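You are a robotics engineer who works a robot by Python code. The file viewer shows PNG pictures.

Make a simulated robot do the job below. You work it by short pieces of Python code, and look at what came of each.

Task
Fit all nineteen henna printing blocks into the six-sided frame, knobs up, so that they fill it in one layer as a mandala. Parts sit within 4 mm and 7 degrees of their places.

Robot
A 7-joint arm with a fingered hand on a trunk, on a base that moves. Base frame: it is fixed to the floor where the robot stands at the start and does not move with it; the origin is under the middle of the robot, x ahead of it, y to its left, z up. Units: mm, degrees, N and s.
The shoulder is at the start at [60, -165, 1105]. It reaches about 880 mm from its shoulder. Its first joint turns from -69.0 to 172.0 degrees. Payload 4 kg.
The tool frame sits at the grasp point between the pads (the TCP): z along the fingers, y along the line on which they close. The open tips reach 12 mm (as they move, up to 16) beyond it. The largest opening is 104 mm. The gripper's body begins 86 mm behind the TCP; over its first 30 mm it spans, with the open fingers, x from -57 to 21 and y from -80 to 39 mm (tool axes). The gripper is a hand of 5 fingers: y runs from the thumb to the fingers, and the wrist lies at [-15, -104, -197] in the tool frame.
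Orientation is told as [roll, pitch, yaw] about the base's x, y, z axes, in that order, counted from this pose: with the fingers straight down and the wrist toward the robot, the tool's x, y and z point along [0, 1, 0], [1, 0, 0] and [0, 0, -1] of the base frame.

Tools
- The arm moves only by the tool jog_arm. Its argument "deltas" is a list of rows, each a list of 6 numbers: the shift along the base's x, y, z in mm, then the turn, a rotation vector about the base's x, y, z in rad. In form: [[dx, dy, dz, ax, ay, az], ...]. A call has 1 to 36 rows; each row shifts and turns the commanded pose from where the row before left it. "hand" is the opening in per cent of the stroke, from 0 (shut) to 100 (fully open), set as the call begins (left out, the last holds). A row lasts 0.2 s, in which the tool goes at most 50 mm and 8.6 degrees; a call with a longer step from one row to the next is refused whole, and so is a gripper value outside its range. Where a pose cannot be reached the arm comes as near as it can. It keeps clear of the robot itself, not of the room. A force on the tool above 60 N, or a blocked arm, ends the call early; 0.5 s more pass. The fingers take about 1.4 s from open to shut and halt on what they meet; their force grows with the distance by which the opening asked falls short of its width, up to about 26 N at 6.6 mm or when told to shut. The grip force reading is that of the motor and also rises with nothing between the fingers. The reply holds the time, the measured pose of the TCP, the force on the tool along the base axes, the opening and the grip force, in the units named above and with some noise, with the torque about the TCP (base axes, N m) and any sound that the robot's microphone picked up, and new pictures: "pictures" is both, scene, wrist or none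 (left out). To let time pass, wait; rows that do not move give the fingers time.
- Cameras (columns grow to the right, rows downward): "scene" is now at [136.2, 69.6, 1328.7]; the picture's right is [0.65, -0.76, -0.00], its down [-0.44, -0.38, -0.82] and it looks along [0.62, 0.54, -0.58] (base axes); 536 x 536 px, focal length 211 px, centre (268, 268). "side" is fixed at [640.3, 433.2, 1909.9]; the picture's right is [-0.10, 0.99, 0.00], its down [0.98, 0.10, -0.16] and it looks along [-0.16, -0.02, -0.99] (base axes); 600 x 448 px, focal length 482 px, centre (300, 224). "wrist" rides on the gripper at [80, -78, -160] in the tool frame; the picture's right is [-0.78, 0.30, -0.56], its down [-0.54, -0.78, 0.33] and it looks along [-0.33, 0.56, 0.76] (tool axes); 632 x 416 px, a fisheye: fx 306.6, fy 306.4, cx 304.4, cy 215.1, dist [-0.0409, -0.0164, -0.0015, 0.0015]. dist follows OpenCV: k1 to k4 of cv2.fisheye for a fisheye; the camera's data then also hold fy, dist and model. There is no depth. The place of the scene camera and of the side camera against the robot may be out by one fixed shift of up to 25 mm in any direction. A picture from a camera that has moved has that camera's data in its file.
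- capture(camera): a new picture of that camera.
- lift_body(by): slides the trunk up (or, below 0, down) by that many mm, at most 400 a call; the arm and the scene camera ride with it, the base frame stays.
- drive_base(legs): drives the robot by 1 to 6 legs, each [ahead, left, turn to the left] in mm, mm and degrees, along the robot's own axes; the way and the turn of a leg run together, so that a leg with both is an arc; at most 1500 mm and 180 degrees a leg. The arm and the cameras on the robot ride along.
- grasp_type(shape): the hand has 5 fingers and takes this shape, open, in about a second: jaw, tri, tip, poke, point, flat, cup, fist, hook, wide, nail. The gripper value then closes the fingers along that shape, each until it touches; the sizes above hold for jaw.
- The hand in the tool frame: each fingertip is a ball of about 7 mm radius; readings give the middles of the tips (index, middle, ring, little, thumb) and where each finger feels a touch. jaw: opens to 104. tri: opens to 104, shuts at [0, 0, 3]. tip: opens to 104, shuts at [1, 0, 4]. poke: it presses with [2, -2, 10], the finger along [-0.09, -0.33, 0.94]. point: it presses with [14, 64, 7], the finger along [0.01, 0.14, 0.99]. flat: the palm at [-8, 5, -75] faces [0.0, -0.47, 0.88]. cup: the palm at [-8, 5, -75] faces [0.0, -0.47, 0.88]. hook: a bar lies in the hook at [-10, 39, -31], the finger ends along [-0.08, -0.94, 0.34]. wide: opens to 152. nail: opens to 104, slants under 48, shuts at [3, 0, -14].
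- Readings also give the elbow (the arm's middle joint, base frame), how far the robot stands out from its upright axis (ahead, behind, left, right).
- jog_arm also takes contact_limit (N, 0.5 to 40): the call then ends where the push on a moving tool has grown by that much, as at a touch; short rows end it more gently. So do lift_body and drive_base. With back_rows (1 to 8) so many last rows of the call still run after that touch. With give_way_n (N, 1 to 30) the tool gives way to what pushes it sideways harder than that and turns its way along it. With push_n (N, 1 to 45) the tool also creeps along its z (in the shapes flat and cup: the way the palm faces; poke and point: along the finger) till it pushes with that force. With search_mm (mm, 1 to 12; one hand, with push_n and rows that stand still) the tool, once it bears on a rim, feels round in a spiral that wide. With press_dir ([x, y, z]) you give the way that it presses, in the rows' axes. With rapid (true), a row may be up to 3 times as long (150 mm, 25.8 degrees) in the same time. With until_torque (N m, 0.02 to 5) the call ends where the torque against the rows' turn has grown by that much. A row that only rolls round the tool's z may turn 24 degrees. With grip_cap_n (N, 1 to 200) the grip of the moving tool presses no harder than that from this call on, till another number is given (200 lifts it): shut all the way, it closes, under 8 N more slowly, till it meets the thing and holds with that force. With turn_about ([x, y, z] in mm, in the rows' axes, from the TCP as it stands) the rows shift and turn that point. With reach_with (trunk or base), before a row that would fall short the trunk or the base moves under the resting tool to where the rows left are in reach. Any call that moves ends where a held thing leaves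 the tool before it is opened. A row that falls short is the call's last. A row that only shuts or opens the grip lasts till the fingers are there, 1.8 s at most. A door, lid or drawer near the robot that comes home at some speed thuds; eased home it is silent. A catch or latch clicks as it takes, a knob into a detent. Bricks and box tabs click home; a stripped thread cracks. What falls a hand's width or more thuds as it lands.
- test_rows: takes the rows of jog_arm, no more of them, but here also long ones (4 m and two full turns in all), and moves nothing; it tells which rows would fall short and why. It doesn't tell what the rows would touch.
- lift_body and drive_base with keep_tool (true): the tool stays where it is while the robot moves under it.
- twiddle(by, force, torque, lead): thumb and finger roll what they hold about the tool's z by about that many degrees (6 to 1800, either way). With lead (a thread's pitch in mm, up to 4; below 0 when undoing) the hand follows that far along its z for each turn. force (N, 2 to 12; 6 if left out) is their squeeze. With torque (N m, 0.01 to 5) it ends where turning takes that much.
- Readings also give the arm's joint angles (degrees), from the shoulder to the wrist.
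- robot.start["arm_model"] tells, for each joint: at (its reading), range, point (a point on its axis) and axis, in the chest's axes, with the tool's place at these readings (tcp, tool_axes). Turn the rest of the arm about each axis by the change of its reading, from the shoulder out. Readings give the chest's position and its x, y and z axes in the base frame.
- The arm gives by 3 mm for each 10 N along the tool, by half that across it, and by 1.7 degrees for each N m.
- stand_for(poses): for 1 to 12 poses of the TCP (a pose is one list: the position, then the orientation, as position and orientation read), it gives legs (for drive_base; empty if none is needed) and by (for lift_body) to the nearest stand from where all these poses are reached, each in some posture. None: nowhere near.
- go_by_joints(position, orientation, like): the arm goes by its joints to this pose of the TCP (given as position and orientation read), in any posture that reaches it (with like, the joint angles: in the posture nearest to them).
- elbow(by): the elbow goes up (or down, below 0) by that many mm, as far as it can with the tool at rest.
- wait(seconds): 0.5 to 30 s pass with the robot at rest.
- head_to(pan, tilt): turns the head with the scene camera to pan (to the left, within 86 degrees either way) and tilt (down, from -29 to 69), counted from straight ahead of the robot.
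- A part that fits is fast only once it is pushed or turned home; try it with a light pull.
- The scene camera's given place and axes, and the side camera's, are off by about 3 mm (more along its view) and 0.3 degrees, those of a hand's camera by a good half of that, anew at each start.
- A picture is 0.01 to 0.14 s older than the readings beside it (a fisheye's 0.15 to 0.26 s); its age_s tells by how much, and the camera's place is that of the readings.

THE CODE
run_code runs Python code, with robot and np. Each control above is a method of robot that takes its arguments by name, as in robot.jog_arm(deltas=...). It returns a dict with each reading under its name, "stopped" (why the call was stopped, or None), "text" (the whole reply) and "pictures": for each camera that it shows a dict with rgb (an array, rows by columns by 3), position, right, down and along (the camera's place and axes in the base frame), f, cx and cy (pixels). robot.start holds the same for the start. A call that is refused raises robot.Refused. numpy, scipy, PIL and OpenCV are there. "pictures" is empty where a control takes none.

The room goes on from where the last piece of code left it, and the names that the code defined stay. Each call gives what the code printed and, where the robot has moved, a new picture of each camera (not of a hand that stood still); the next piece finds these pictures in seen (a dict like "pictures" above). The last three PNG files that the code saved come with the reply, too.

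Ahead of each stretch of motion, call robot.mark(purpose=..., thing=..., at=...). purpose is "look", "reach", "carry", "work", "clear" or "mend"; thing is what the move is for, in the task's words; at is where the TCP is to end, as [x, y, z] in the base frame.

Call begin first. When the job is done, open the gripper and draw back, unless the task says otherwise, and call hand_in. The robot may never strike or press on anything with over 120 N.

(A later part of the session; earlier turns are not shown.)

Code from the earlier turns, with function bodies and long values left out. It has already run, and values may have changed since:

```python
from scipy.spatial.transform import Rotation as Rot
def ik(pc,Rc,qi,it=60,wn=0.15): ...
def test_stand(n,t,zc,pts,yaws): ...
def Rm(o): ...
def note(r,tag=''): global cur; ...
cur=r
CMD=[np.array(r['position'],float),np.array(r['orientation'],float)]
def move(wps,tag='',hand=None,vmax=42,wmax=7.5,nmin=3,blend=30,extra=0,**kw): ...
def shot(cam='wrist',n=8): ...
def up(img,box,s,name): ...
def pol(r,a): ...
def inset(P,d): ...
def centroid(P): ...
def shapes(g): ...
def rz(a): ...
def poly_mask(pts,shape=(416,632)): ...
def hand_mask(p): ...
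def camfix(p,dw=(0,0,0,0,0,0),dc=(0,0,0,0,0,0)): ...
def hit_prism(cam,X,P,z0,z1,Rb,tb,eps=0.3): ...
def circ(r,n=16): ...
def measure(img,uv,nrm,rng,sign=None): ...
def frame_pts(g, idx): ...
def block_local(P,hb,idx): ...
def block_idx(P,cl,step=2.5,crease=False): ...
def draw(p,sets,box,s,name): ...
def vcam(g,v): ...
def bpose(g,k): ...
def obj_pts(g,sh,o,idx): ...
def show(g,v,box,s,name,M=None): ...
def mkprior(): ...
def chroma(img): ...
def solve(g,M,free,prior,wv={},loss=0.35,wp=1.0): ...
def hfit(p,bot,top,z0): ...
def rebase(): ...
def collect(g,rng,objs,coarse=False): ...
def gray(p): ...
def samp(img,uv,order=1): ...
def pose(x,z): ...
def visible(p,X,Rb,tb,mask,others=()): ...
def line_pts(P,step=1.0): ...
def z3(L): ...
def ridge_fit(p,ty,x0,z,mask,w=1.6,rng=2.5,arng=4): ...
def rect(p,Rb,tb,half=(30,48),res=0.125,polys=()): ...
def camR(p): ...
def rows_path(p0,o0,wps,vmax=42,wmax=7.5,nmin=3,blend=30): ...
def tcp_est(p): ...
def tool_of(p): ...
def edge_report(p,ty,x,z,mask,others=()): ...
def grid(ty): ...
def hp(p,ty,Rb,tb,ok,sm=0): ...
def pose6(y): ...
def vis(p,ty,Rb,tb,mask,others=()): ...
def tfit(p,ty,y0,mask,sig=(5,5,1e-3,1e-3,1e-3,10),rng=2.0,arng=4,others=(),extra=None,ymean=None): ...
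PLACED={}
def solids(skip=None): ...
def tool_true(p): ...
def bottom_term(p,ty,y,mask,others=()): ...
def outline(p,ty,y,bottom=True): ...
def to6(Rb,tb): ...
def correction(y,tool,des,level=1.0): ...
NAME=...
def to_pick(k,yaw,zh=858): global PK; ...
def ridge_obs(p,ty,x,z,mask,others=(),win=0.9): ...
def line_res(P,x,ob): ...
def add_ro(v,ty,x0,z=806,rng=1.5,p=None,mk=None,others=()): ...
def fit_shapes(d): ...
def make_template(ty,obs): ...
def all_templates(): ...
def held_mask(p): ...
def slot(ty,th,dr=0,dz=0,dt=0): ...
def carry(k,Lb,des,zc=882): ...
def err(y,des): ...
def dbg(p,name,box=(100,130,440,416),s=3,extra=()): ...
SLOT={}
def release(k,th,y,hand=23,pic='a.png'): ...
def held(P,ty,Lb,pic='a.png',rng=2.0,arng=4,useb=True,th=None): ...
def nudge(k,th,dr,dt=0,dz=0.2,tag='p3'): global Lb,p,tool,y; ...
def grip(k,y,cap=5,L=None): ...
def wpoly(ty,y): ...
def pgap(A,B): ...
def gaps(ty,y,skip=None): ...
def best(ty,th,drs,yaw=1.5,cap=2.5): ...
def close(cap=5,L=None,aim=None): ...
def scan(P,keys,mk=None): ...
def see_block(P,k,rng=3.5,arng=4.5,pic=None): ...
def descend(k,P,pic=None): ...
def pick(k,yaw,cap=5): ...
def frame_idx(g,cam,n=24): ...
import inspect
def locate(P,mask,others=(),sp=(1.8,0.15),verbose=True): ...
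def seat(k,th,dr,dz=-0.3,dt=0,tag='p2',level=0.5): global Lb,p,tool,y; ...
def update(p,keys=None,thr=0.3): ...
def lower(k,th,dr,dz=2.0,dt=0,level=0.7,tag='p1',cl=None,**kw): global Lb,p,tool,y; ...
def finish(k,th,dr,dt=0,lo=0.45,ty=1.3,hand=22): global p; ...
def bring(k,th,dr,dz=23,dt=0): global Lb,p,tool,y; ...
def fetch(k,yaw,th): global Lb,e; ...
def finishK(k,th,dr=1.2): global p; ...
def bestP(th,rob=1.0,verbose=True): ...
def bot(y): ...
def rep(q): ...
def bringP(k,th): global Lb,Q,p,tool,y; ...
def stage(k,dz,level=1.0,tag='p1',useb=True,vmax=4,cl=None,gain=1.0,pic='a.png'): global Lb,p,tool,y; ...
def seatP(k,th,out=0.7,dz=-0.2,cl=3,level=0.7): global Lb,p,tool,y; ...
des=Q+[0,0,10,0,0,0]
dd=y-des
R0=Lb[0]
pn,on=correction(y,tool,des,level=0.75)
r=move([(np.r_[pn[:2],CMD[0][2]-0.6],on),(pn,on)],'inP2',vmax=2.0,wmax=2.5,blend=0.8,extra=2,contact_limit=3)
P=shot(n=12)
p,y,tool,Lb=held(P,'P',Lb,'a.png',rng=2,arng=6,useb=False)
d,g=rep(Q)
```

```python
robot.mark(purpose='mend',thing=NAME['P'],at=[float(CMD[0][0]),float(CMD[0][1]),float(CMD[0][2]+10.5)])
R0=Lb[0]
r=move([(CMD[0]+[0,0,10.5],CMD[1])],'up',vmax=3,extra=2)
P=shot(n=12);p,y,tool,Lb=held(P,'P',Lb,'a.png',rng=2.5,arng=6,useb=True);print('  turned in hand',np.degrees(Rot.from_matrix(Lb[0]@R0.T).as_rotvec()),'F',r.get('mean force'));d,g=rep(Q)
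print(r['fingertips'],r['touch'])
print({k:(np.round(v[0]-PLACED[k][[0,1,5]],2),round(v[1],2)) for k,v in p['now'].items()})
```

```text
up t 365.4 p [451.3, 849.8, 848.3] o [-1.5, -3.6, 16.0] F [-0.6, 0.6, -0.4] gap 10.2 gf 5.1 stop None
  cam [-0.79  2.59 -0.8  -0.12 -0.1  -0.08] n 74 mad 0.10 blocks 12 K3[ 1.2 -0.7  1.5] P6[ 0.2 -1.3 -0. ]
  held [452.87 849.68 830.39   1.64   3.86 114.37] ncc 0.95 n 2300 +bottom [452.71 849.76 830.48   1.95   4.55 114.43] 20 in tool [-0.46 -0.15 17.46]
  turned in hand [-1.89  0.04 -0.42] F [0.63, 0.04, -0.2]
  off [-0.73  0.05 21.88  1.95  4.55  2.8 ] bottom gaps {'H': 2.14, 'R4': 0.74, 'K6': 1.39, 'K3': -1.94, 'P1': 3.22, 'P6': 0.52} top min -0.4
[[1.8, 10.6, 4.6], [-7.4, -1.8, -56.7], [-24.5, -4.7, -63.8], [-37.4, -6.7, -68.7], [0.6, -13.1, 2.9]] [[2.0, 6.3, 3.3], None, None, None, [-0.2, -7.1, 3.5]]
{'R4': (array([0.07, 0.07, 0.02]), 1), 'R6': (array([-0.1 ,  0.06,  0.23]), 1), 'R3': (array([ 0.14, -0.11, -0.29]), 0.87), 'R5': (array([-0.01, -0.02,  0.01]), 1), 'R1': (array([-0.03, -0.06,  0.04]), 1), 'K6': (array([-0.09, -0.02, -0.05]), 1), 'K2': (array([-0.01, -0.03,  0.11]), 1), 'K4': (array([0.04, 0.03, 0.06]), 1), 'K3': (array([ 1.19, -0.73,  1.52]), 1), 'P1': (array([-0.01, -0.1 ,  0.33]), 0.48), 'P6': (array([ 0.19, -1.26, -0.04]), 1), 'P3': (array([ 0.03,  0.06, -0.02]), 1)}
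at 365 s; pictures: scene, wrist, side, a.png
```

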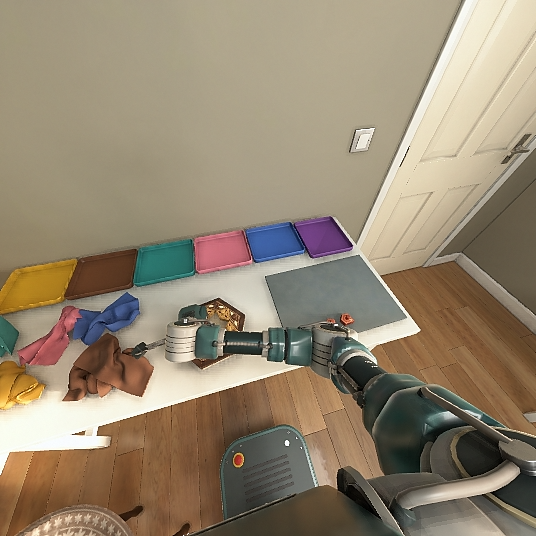

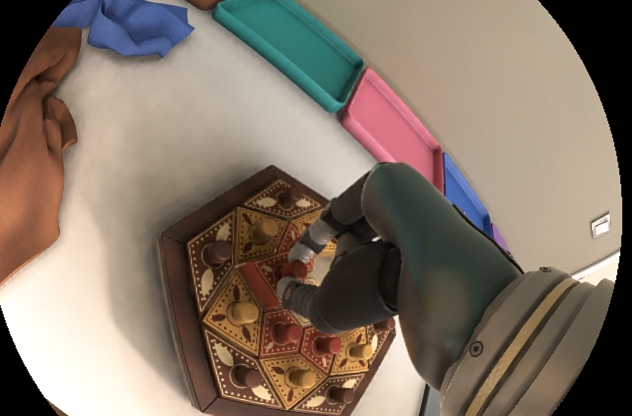

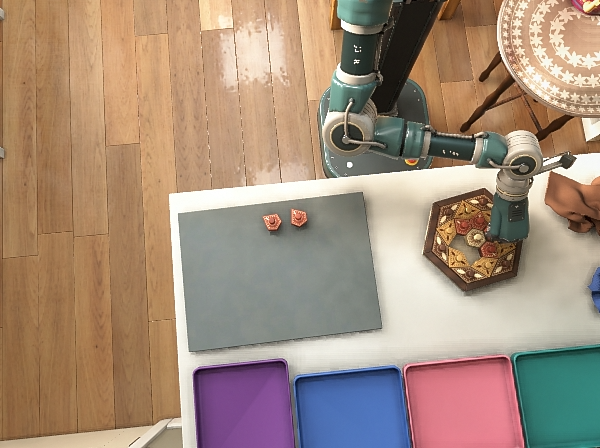

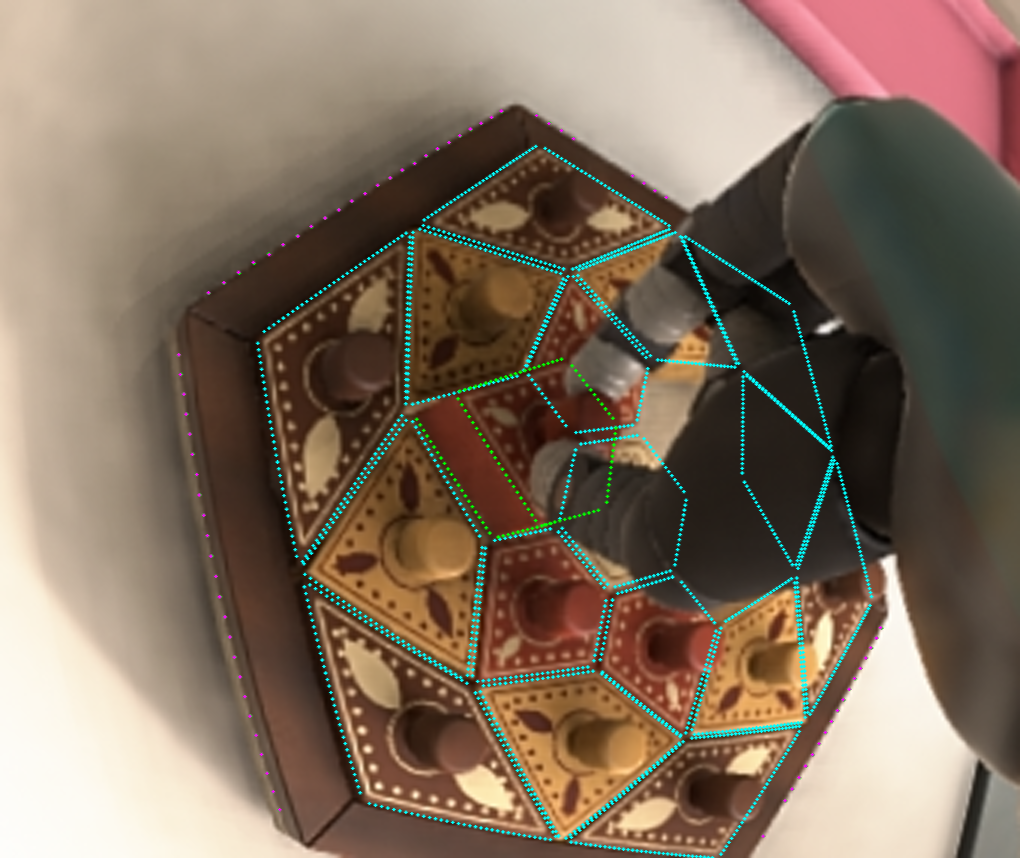

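```python
update(p,keys=['K3','P6']);Q=bestP(60);rep(Q)
for k in PLACED: print(k,SLOT.get(k),end=' ');err(PLACED[k].copy(),slot(k[0],SLOT.get(k,0)))
P=shot(n=16);up(P['rgb'],(215,215,345,345),7,'a.png')
S=shot('side',n=16);up(S['rgb'],(415,180,535,300),8,'b.png')
```

```text
best 60 [ 0.24 -0.89 -0.34] {'H': 0.88, 'R4': 1.9, 'K6': 1.13, 'K3': 0.76, 'P1': 0.72, 'P6': 2.95}
  off [-1.37  0.05 21.88  1.95  4.55  2.29] bottom gaps {'H': 2.14, 'R4': 0.74, 'K6': 1.39, 'K3': -2.57, 'P1': 3.22, 'P6': 1.43} top min -1.03
H None   ERR radial -0.35 tang 0.51 z 0.20 tilt 0.0 0.0 yaw -60.88
R4 60   ERR radial 0.62 tang -0.10 z 0.00 tilt 0.0 0.0 yaw 0.05
R6 180   ERR radial 0.45 tang -0.20 z 0.00 tilt 0.0 0.0 yaw -0.31
R3 240   ERR radial 0.96 tang 0.18 z 0.00 tilt 0.0 0.0 yaw 0.03
R2 300   ERR radial 0.55 tang -0.13 z 0.00 tilt 0.0 0.0 yaw -0.47
R5 120   ERR radial 0.39 tang 0.14 z 0.00 tilt 0.0 0.0 yaw -0.01
R1 0   ERR radial 1.08 tang -0.18 z 0.00 tilt 0.0 0.0 yaw -0.00
K6 30   ERR radial 1.12 tang 0.22 z 0.00 tilt 0.0 0.0 yaw -0.45
K2 150   ERR radial 0.71 tang 0.15 z 0.00 tilt 0.0 0.0 yaw -0.68
K5 270   ERR radial 1.12 tang 0.15 z 0.00 tilt 0.0 0.0 yaw -0.19
K4 210   ERR radial 0.96 tang 0.19 z 0.00 tilt 0.0 0.0 yaw -0.15
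K3 90   ERR radial -0.60 tang -0.31 z 0.00 tilt 0.0 0.0 yaw 0.27
K1 330   ERR radial 1.28 tang -0.32 z 0.00 tilt 0.0 0.0 yaw -1.05
P1 0   ERR radial 1.81 tang 0.39 z 0.00 tilt 0.0 0.0 yaw -1.44
P6 120   ERR radial 0.64 tang 0.89 z 0.00 tilt 0.0 0.0 yaw -0.56
P3 180   ERR radial 1.24 tang -0.53 z 0.00 tilt 0.0 0.0 yaw -0.68
at 365 s; pictures: a.png, b.png
```

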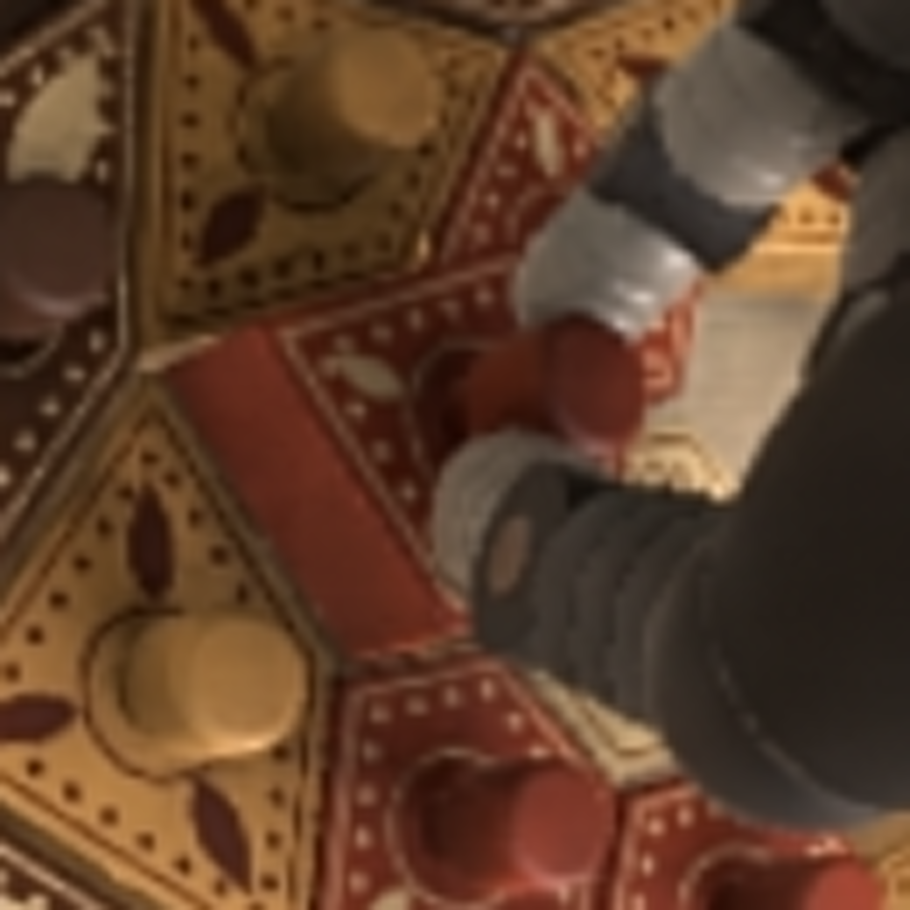

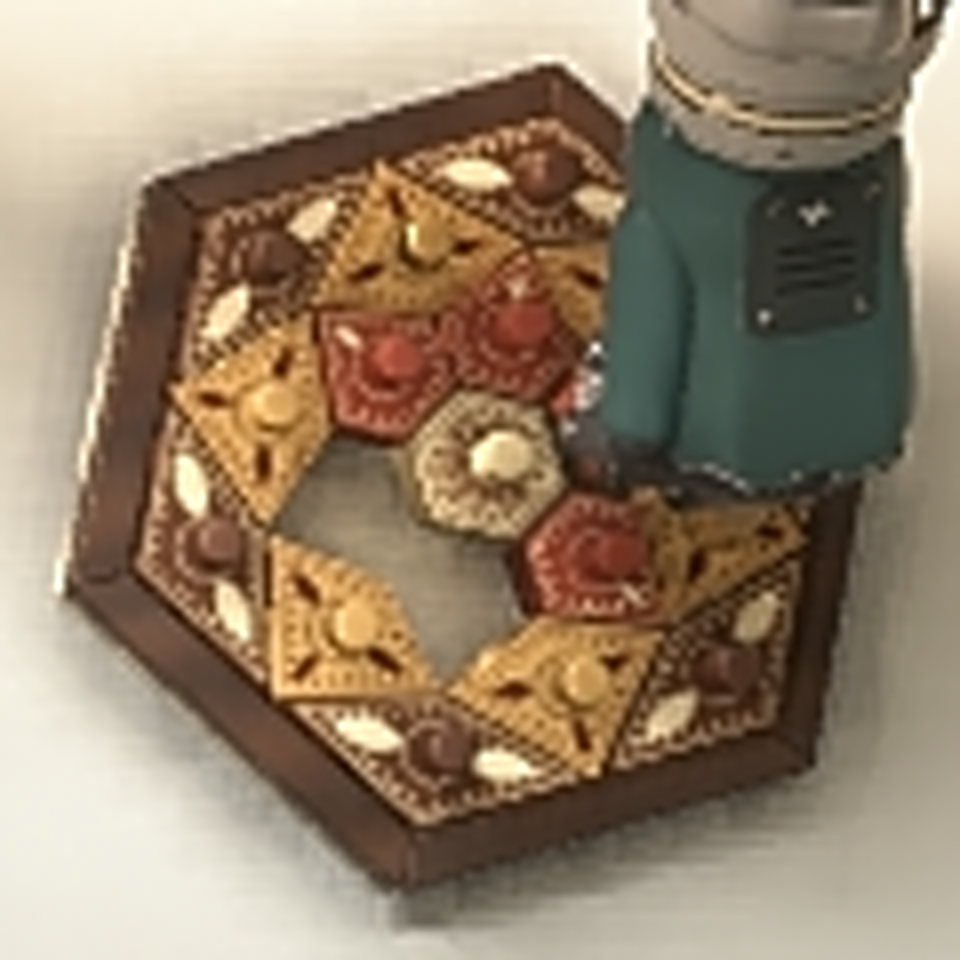

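```python
robot.mark(purpose='carry',thing=NAME['P'],at=[float(Q[0]),float(Q[1]),826.])
d,g=stage('P2',20.3,pic='b.png',gain=0.9,level=0.9)
print(cur['fingertips'],cur['touch'])
```

```text
shift [ 0.04  0.57 -1.74] turn [-1.84 -4.06 -2.06]
inP2 t 366.6 p [451.0, 849.4, 846.3] o [-4.2, -6.8, 14.0] F [-0.2, 0.0, -0.1] gap 9.9 gf 5.4 stop None
  cam [ 0.22  2.52 -1.59 -0.08 -0.11 -0.01] n 71 mad 0.11 blocks 13 P1[ 0.1 -0.1  0.5]
  held [452.59 850.91 828.92   1.12  -2.29 111.44] ncc 0.94 n 2525 +bottom [452.47 850.97 828.94   1.72  -2.04 111.45] 15 in tool [ 0.34 -0.59 17.29]
  turned in hand [-2.86  0.6   1.17] F [-0.29, -0.11, -0.24]
  off [-1.61  1.26 20.34  1.72 -2.04 -0.7 ] bottom gaps {'H': 2.99, 'R4': -0.01, 'K6': -0.14, 'K3': -0.83, 'P1': 2.05, 'P6': 3.72} top min -1.3
[[1.2, 12.1, 4.1], [-7.4, -1.8, -56.7], [-24.5, -4.7, -63.8], [-37.4, -6.7, -68.7], [0.8, -13.9, 3.0]] [[1.2, 7.3, 4.2], None, None, None, [1.7, -6.8, 3.3]]
at 367 s; pictures: scene, wrist, side, b.png
```

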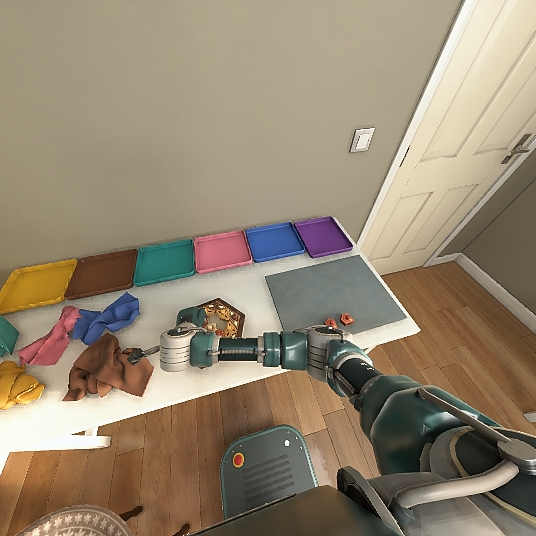

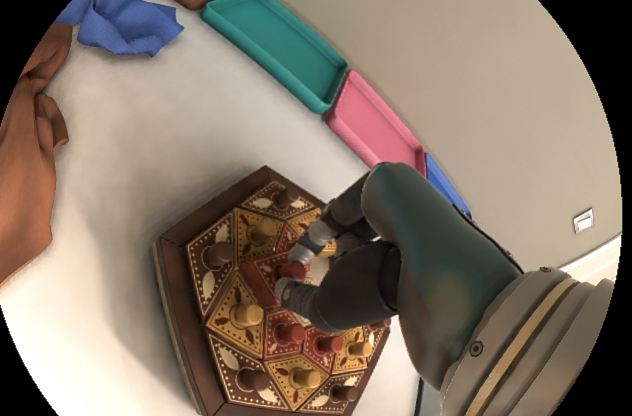

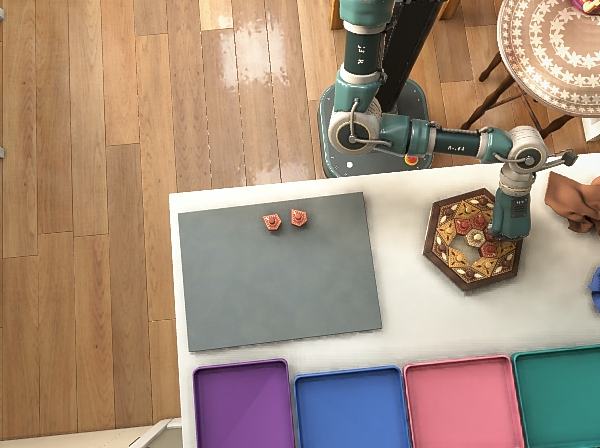

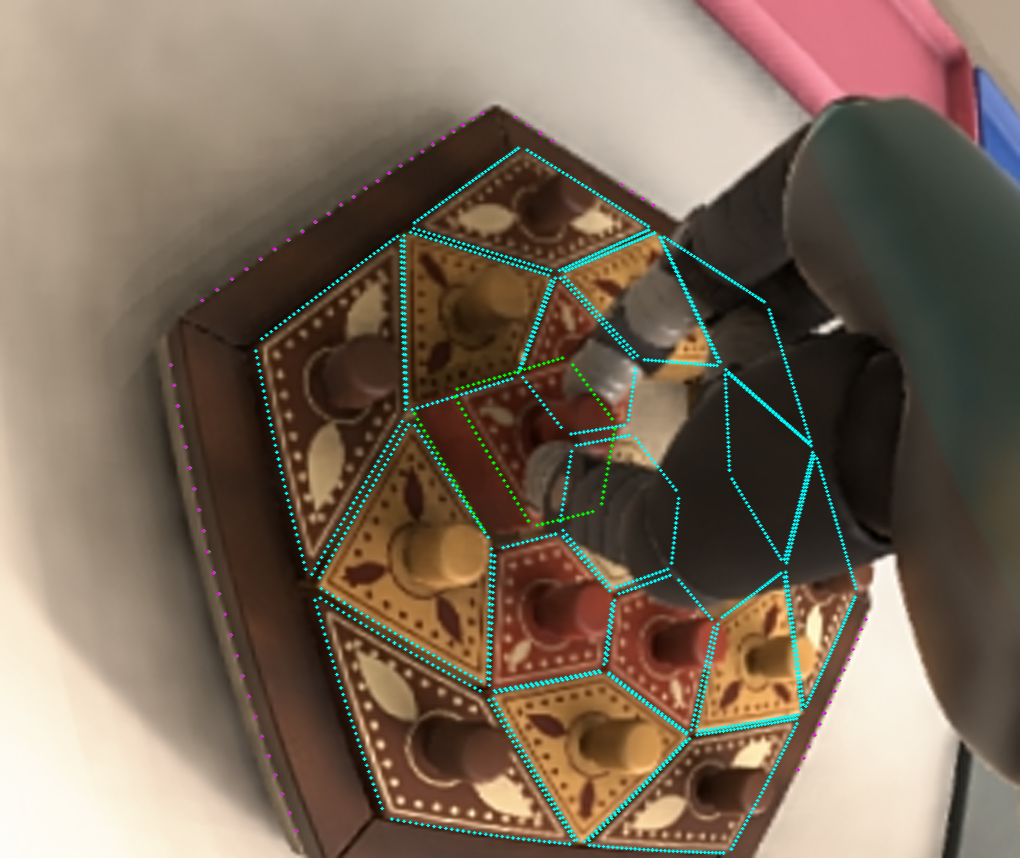

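```python
d,g=stage('P2',19.8,pic='b.png',gain=0.8,level=0.7)
print(cur['fingertips'],cur['touch'])
```

```text
shift [ 1.71 -0.66 -0.52] turn [-1.22  1.42  0.56]
inP2 t 367.7 p [452.9, 848.8, 845.8] o [-5.0, -5.6, 15.0] F [0.0, 0.0, -0.5] gap 9.9 gf 4.8 stop None
  cam [-0.78  2.69 -0.77 -0.09 -0.05 -0.06] n 71 mad 0.12 blocks 13 R3[ 0.2 -0.3 -0.4]
  held [454.11 849.93 828.9    0.33  -1.63 112.14] ncc 0.95 n 2533 +bottom [454.21 849.88 828.86   0.    -1.97 112.14] 20 in tool [ 0.24 -0.4  17.36]
  turned in hand [-0.77 -0.78  0.12] F [0.19, 0.31, -0.59]
  off [ 0.13  0.17 20.26  0.   -1.97 -0.01] bottom gaps {'H': 0.77, 'R4': 2.24, 'K6': 0.61, 'K3': 1.43, 'P1': 0.01, 'P6': 3.54} top min 0.62
[[1.2, 12.1, 4.1], [-7.4, -1.8, -56.7], [-24.5, -4.7, -63.8], [-37.4, -6.7, -68.7], [0.8, -13.9, 3.0]] [[0.4, 6.7, 4.7], None, None, None, [0.9, -6.3, 3.5]]
at 368 s; pictures: scene, wrist, side, b.png
```

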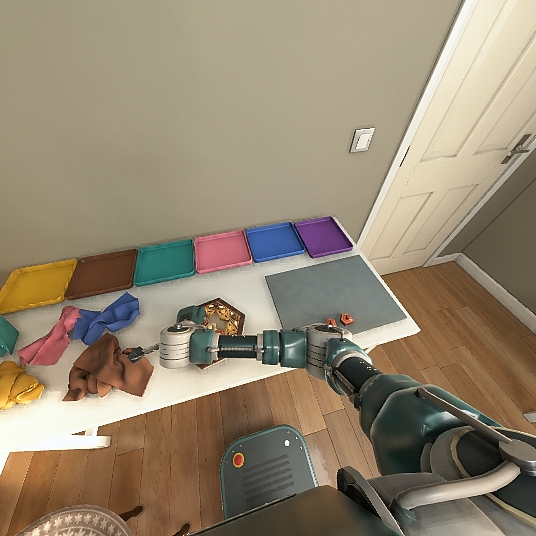

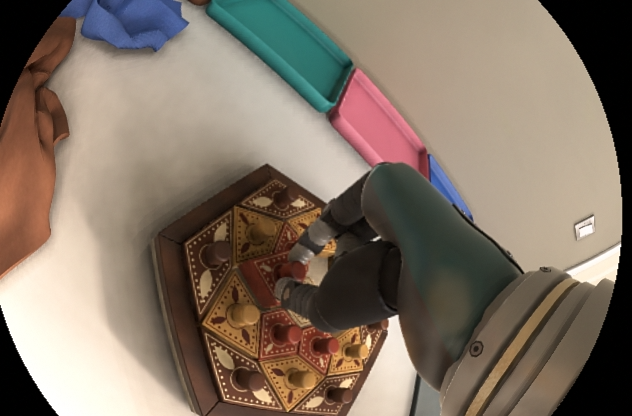

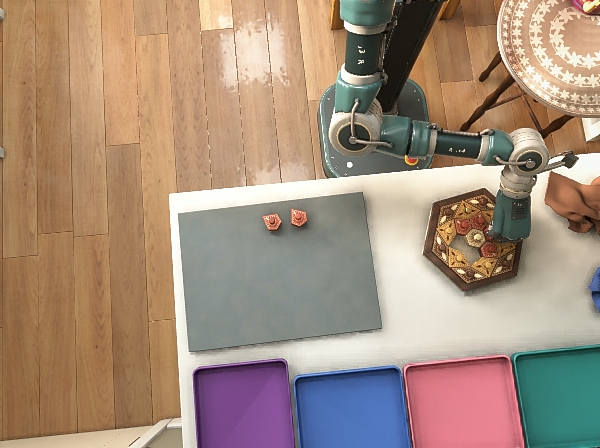

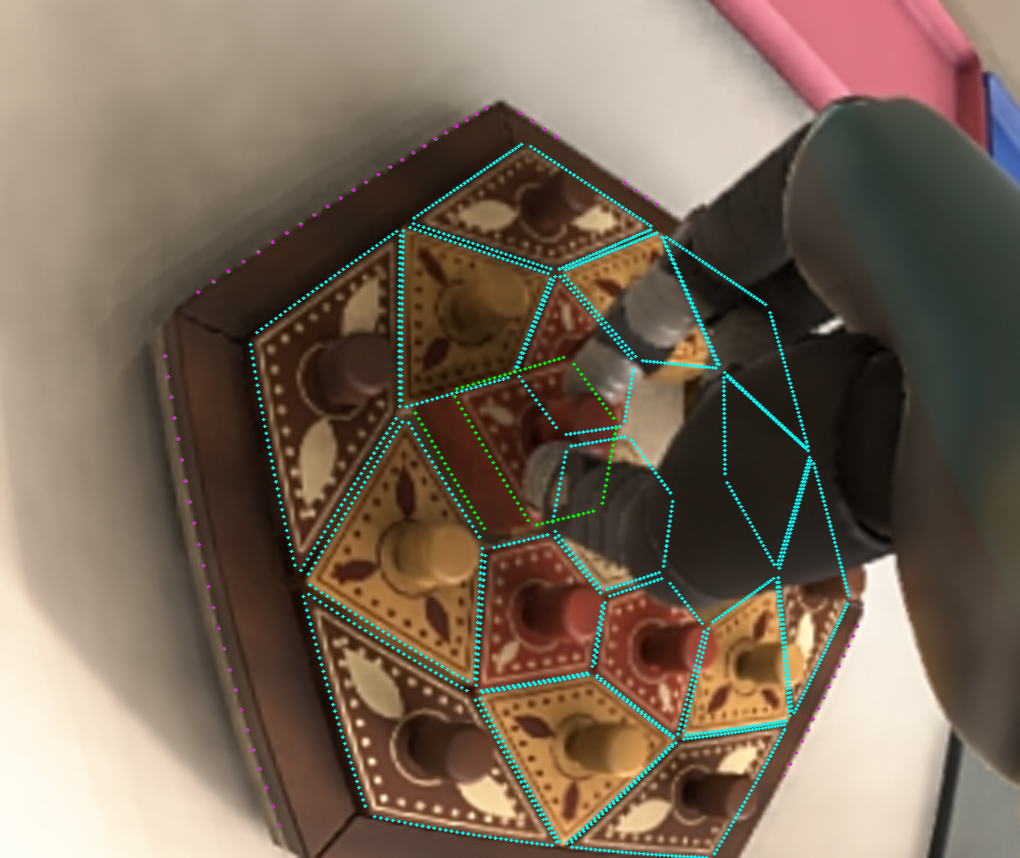

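```python
Q[0]-=0.1
d,g=stage('P2',14,level=0.55,useb=False,vmax=2.0,cl=2,gain=0.9,tag='p2')
print({k:(np.round(v[0]-PLACED[k][[0,1,5]],2),round(v[1],2)) for k,v in p['now'].items()})
```

```text
shift [ 0.12 -0.15 -6.24] turn [-0.    1.08  0.01]
inP2 t 369.9 p [453.1, 849.1, 840.1] o [-5.2, -4.3, 15.0] F [0.2, -0.3, -0.3] gap 9.9 gf 4.8 stop None
  cam [-0.68  0.72 -1.97 -0.16 -0.06 -0.07] n 71 mad 0.13 blocks 12 P1[ 0.1 -0.1  0.5]
  held [454.5  848.75 821.73  -0.3   -0.43 113.71] ncc 0.94 n 2534 in tool [-0.13 -0.45 17.41]
  turned in hand [ 0.16  0.24 -1.58] F [0.14, -0.13, 0.0]
  off [ 0.52 -0.96 13.13 -0.3  -0.43  1.56] bottom gaps {'H': -0.59, 'R4': 2.91, 'K6': 1.45, 'K3': 1.38, 'P1': -0.19, 'P6': 2.19} top min -0.45
{'R4': (array([0.1 , 0.06, 0.04]), 1), 'R6': (array([-0.09,  0.06,  0.27]), 1), 'R3': (array([ 0.  , -0.  , -0.05]), 0.68), 'R5': (array([ 0.  , -0.05,  0.01]), 1), 'R1': (array([-0.01, -0.07,  0.03]), 1), 'K6': (array([-0.09, -0.1 , -0.18]), 1), 'K2': (array([ 0.02, -0.06,  0.09]), 1), 'K4': (array([0.06, 0.03, 0.12]), 1), 'K3': (array([ 0.02, -0.02, -0.05]), 1), 'P1': (array([ 0.14, -0.08,  0.49]), 0.54), 'P6': (array([ 0.02, -0.05, -0.07]), 1), 'P3': (array([0.07, 0.02, 0.1 ]), 0.91)}
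at 370 s; pictures: scene, wrist, side, a.png
```

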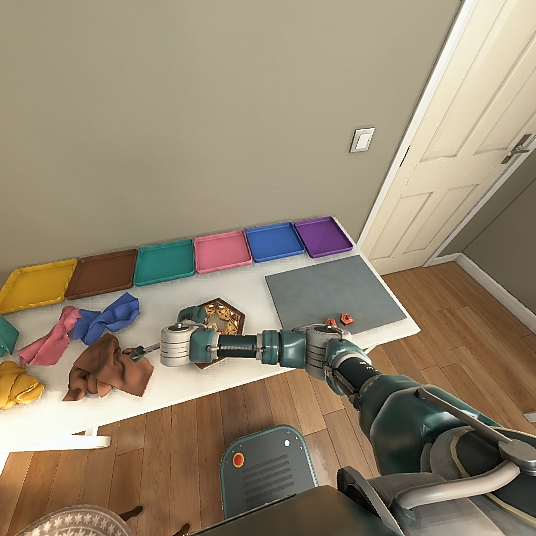

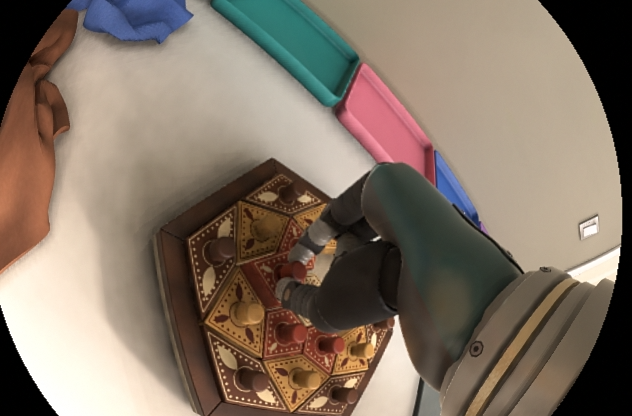

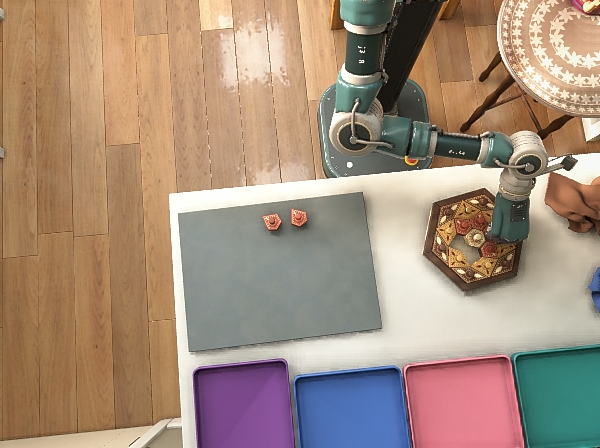

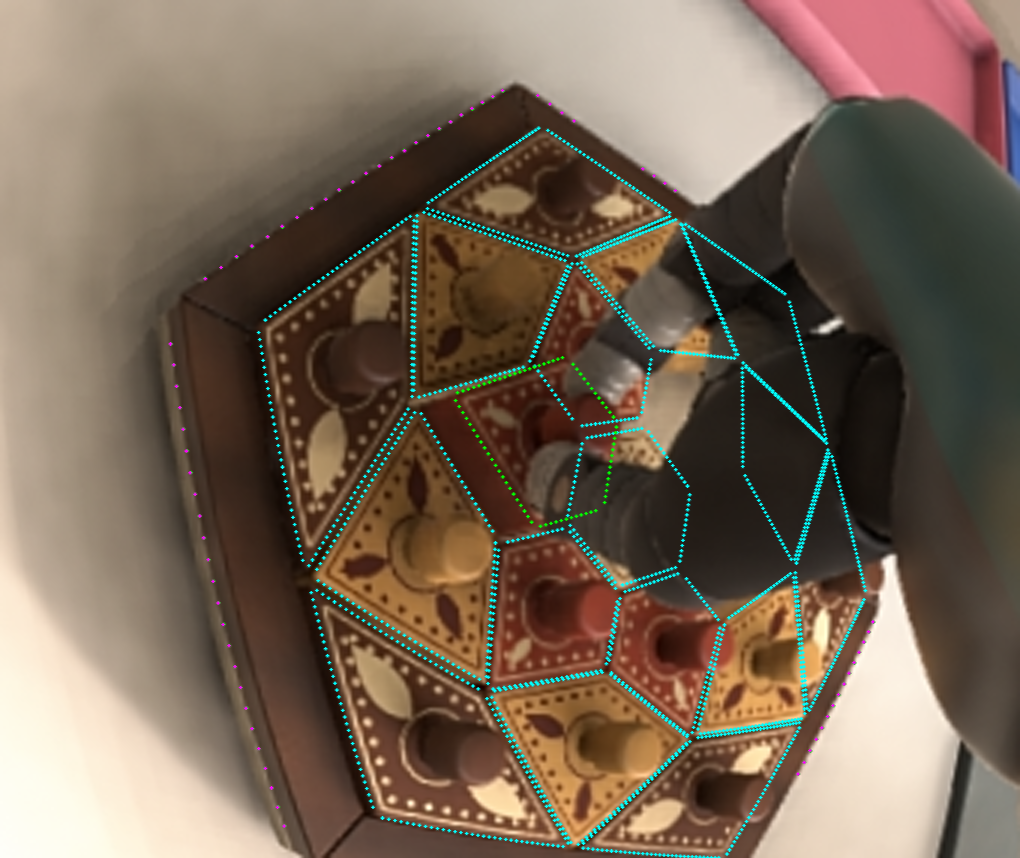

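```python
Q=slot('P',60,0.6,0,-0.5)+[0,0,0,0,0,0.2]
e=seatP('P2',60,out=0.0,dz=-0.3,level=0.5)
print({k:(np.round(v[0]-PLACED[k][[0,1,5]],2),round(v[1],2)) for k,v in p['now'].items()})
```

```text
shift [ -0.83   1.11 -13.42] turn [ 0.16  0.21 -1.03]
setP2 t 372.1 p [452.9, 849.2, 825.9] o [-5.0, -4.2, 14.0] F [-0.3, 0.3, -0.7] gap 9.9 gf 5.3 stop None
  mean F [0.28, -0.26, -0.06]
  cam [-0.41  1.05 -1.17 -0.12 -0.05 -0.08] n 64 mad 0.10 blocks 12 K3[-0.7  0.1 -0. ]
  held [453.31 849.39 808.61  -0.14  -0.47 112.77] ncc 0.93 n 2528 in tool [-0.16 -0.43 17.42]
  turned in hand [-0.22  0.03 -0.07] {'H': 0.75, 'R4': 1.71, 'K6': 1.64, 'K3': 0.24, 'P1': 1.35, 'P6': 2.11}
  ERR radial 0.25 tang -0.05 z 0.01 tilt -0.1 -0.5 yaw 0.29
{'R4': (array([ 0.16,  0.03, -0.01]), 1), 'R6': (array([-0.06,  0.04,  0.31]), 1), 'R3': (array([-0.02, -0.04, -0.11]), 0.61), 'R5': (array([ 0.06, -0.07,  0.02]), 1), 'R1': (array([-0.  , -0.11,  0.01]), 1), 'K6': (array([-0.02, -0.06, -0.  ]), 1), 'K2': (array([ 0.06, -0.07,  0.04]), 1), 'K4': (array([0.03, 0.03, 0.  ]), 1), 'K3': (array([-0.74,  0.06, -0.02]), 1), 'P1': (array([0.1 , 0.  , 0.07]), 0.49), 'P6': (array([ 0.08, -0.05, -0.1 ]), 0.92), 'P3': (array([0.08, 0.07, 0.06]), 0.75)}
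at 372 s; pictures: scene, wrist, side, a.png
```

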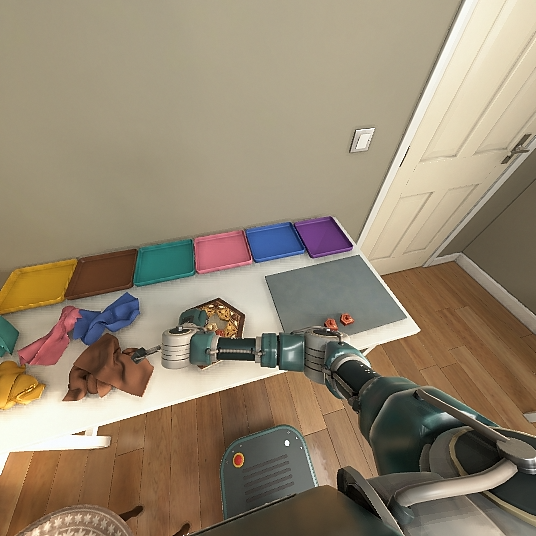

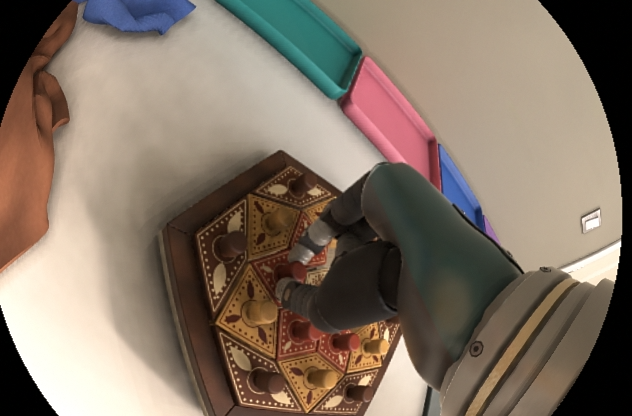

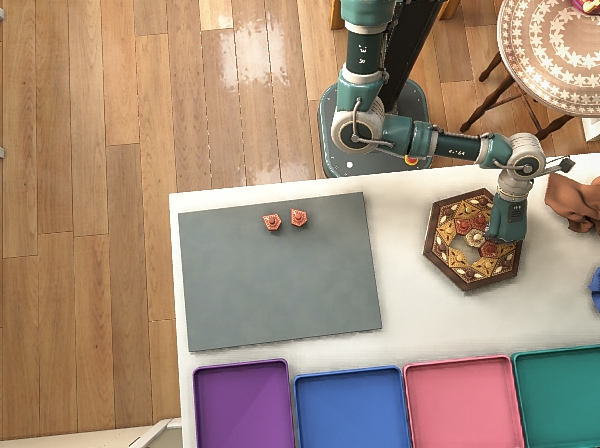

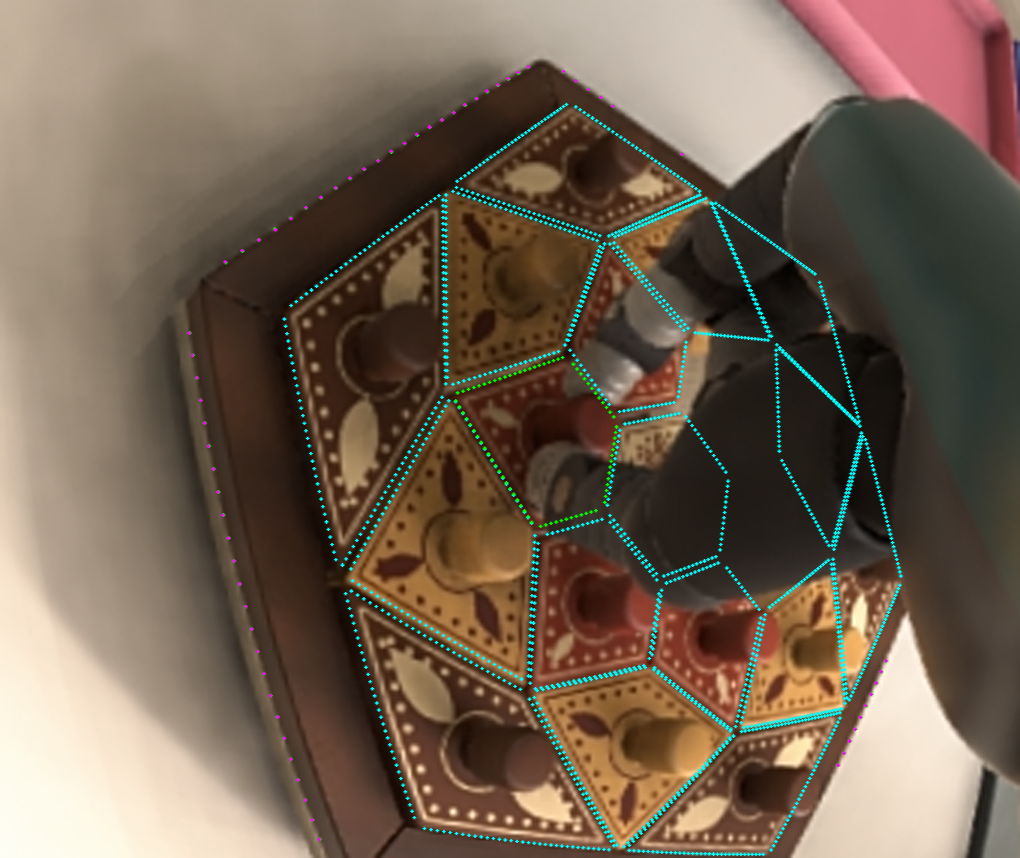

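```python
update(p,keys=['K3'])
p=release('P2',60,y,hand=19,pic='b.png');update(p);print({k:np.round(v[0]-PLACED[k][[0,1,5]],2) for k,v in p['now'].items()})
print(cur['fingertips'],cur['touch'])
import inspect;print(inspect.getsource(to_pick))
```

```text
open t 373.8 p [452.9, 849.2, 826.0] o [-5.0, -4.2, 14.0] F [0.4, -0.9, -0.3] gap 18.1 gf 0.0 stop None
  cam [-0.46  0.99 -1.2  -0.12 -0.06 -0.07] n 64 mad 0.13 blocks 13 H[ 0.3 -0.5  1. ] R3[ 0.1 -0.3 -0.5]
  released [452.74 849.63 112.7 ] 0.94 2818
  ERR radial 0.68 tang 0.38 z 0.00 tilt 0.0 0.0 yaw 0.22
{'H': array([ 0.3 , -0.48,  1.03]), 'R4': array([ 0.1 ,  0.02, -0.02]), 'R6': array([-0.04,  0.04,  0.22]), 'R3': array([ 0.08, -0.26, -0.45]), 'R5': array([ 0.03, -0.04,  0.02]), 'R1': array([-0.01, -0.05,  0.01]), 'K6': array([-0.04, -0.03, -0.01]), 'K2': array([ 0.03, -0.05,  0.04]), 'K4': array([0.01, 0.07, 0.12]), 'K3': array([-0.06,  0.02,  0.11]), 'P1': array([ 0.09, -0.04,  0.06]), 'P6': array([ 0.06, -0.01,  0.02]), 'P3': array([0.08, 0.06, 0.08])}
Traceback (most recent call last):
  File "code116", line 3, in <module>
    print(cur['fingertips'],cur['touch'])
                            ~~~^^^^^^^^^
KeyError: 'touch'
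at 374 s; pictures: scene, wrist, side, b.png
```

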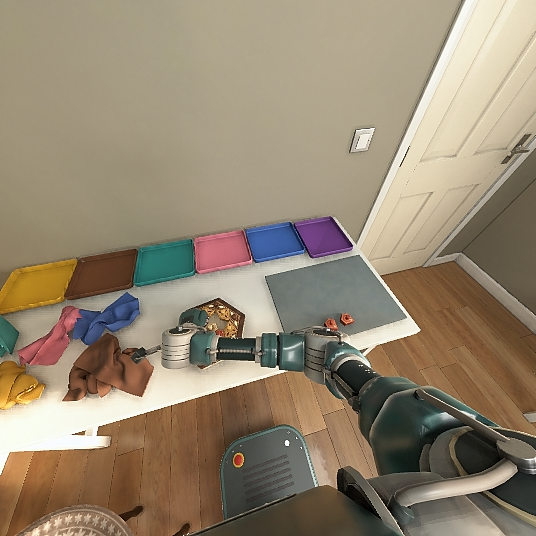

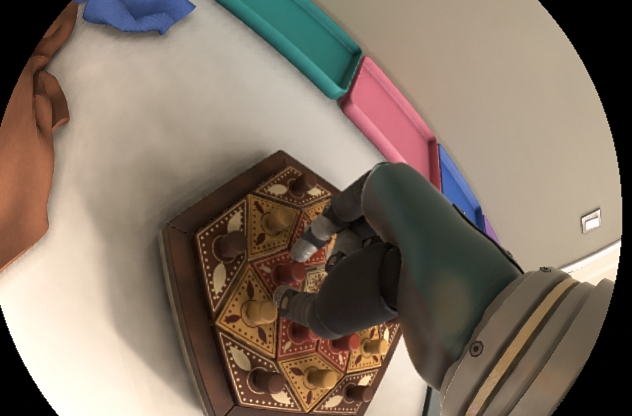

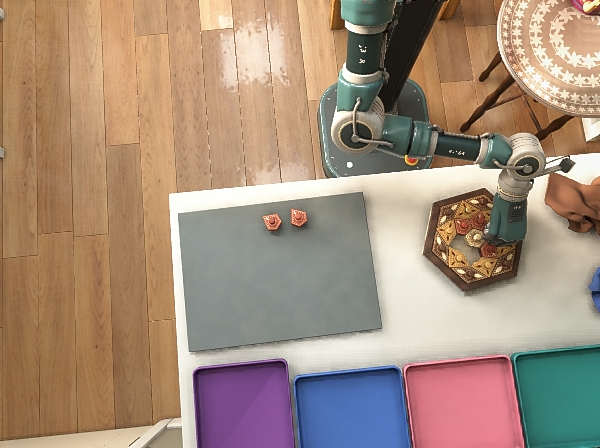

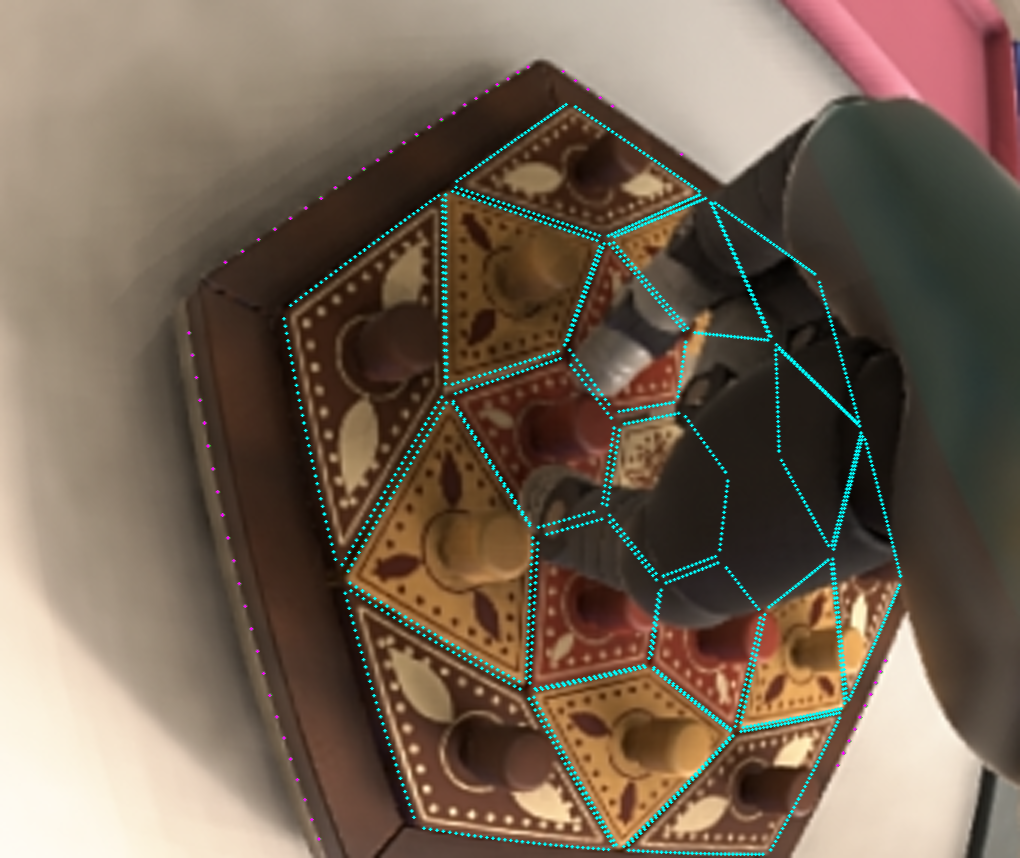

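```python
print(cur['fingertips'])
update(p,keys=['H'])
for th in (240,300): bestP(th)
```

```text
[[-0.2, 16.8, 4.5], [-7.9, -4.0, -48.2], [-25.4, -5.7, -56.3], [-36.0, -8.3, -63.1], [-0.1, -18.8, 2.9]]
  best 240 [ 0.66  0.16 -0.08] {'H': 1.33, 'R3': 1.63, 'K5': 1.5, 'K4': 1.51, 'P3': 2.44}
  best 300 [ 0.3  -0.15 -0.31] {'H': 1.46, 'R2': 1.61, 'K5': 1.66, 'K1': 1.62, 'P1': 2.34}
at 374 s; pictures: none, as the robot has not moved
```

```python
Lb=pick('P5',15)
```

```text
hoverP5 t 377.6 p [462.8, 404.8, 855.6] o [-0.1, -0.1, 15.0] F [-0.3, 0.3, 0.3] gap 18.1 gf 0.1 stop None
  P5 [ 464.28  405.04  805.46 -135.45] ncc 0.93 4522 in tool [ 0.11 -1.14 49.94]
downP5 t 379.1 p [462.9, 405.6, 821.2] o [-0.2, -0.1, 15.0] F [-0.2, -0.6, -0.2] gap 18.1 gf 0.1 stop None
  P5 [ 462.66  405.47  806.02 -135.04] ncc 0.95 2647 in tool [-0.39 -1.03 16.15]
close t 380.6 p [463.3, 405.9, 820.8] o [-0.2, -0.1, 15.0] F [0.9, -0.3, 0.3] gap 7.5 gf 5.3 stop None
   [1.4, 11.1, 3.7] [-0.3, -13.1, 3.4] [[1.2, 6.3, 5.0], None, None, None, [-0.5, -6.4, 3.2]]
  on closing [ 0.61  0.94 -0.03  0.21  0.71  0.61] 0.93 2521 in tool [ 0.09 -0.6  15.75]
at 381 s; pictures: scene, wrist, side, a.png
```

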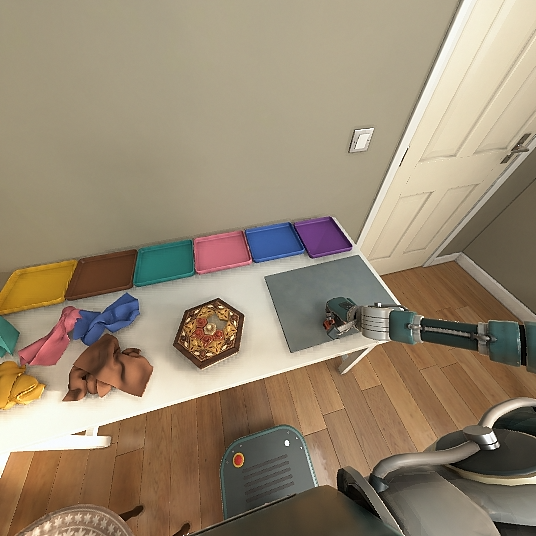

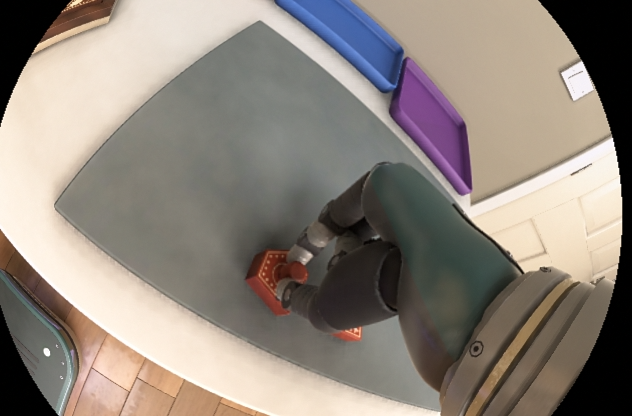

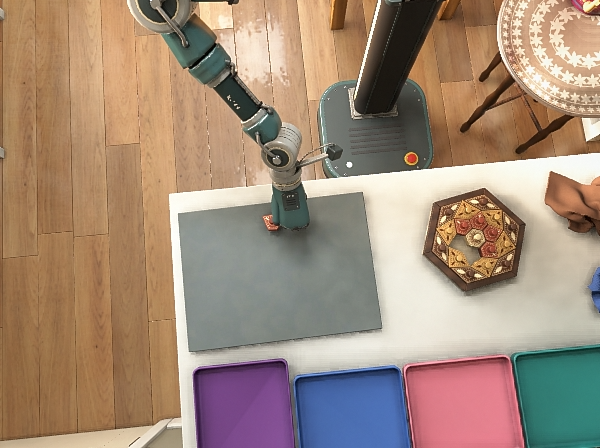

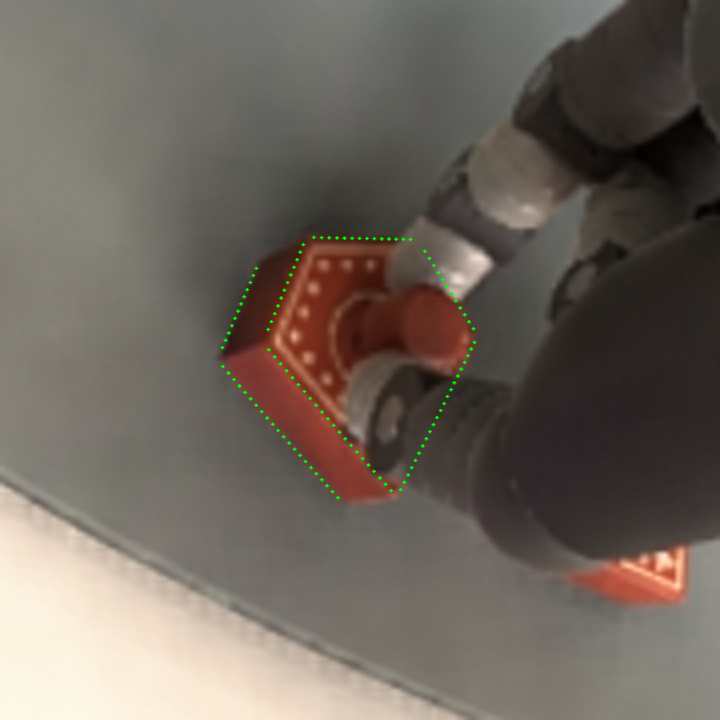

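```python
q=slot('P',240);c=CMD[0]
t=robot.test_rows(deltas=[[0,0,60,0,0,0],[float(q[0]-c[0]),float(q[1]-c[1]),0,0,0,float(np.radians(67.5))],[0,0,-58,0,0,0]]);print(t['text'])
```

```text
every row is in reach
fingertips at the last pose, as now bent (base frame): [[484.0, 789.0, 820.0], [491.0, 774.0, 878.0], [507.0, 768.0, 886.0], [518.0, 767.0, 892.0], [482.0, 766.0, 821.0]]
at 381 s; pictures: scene, wrist, side
```

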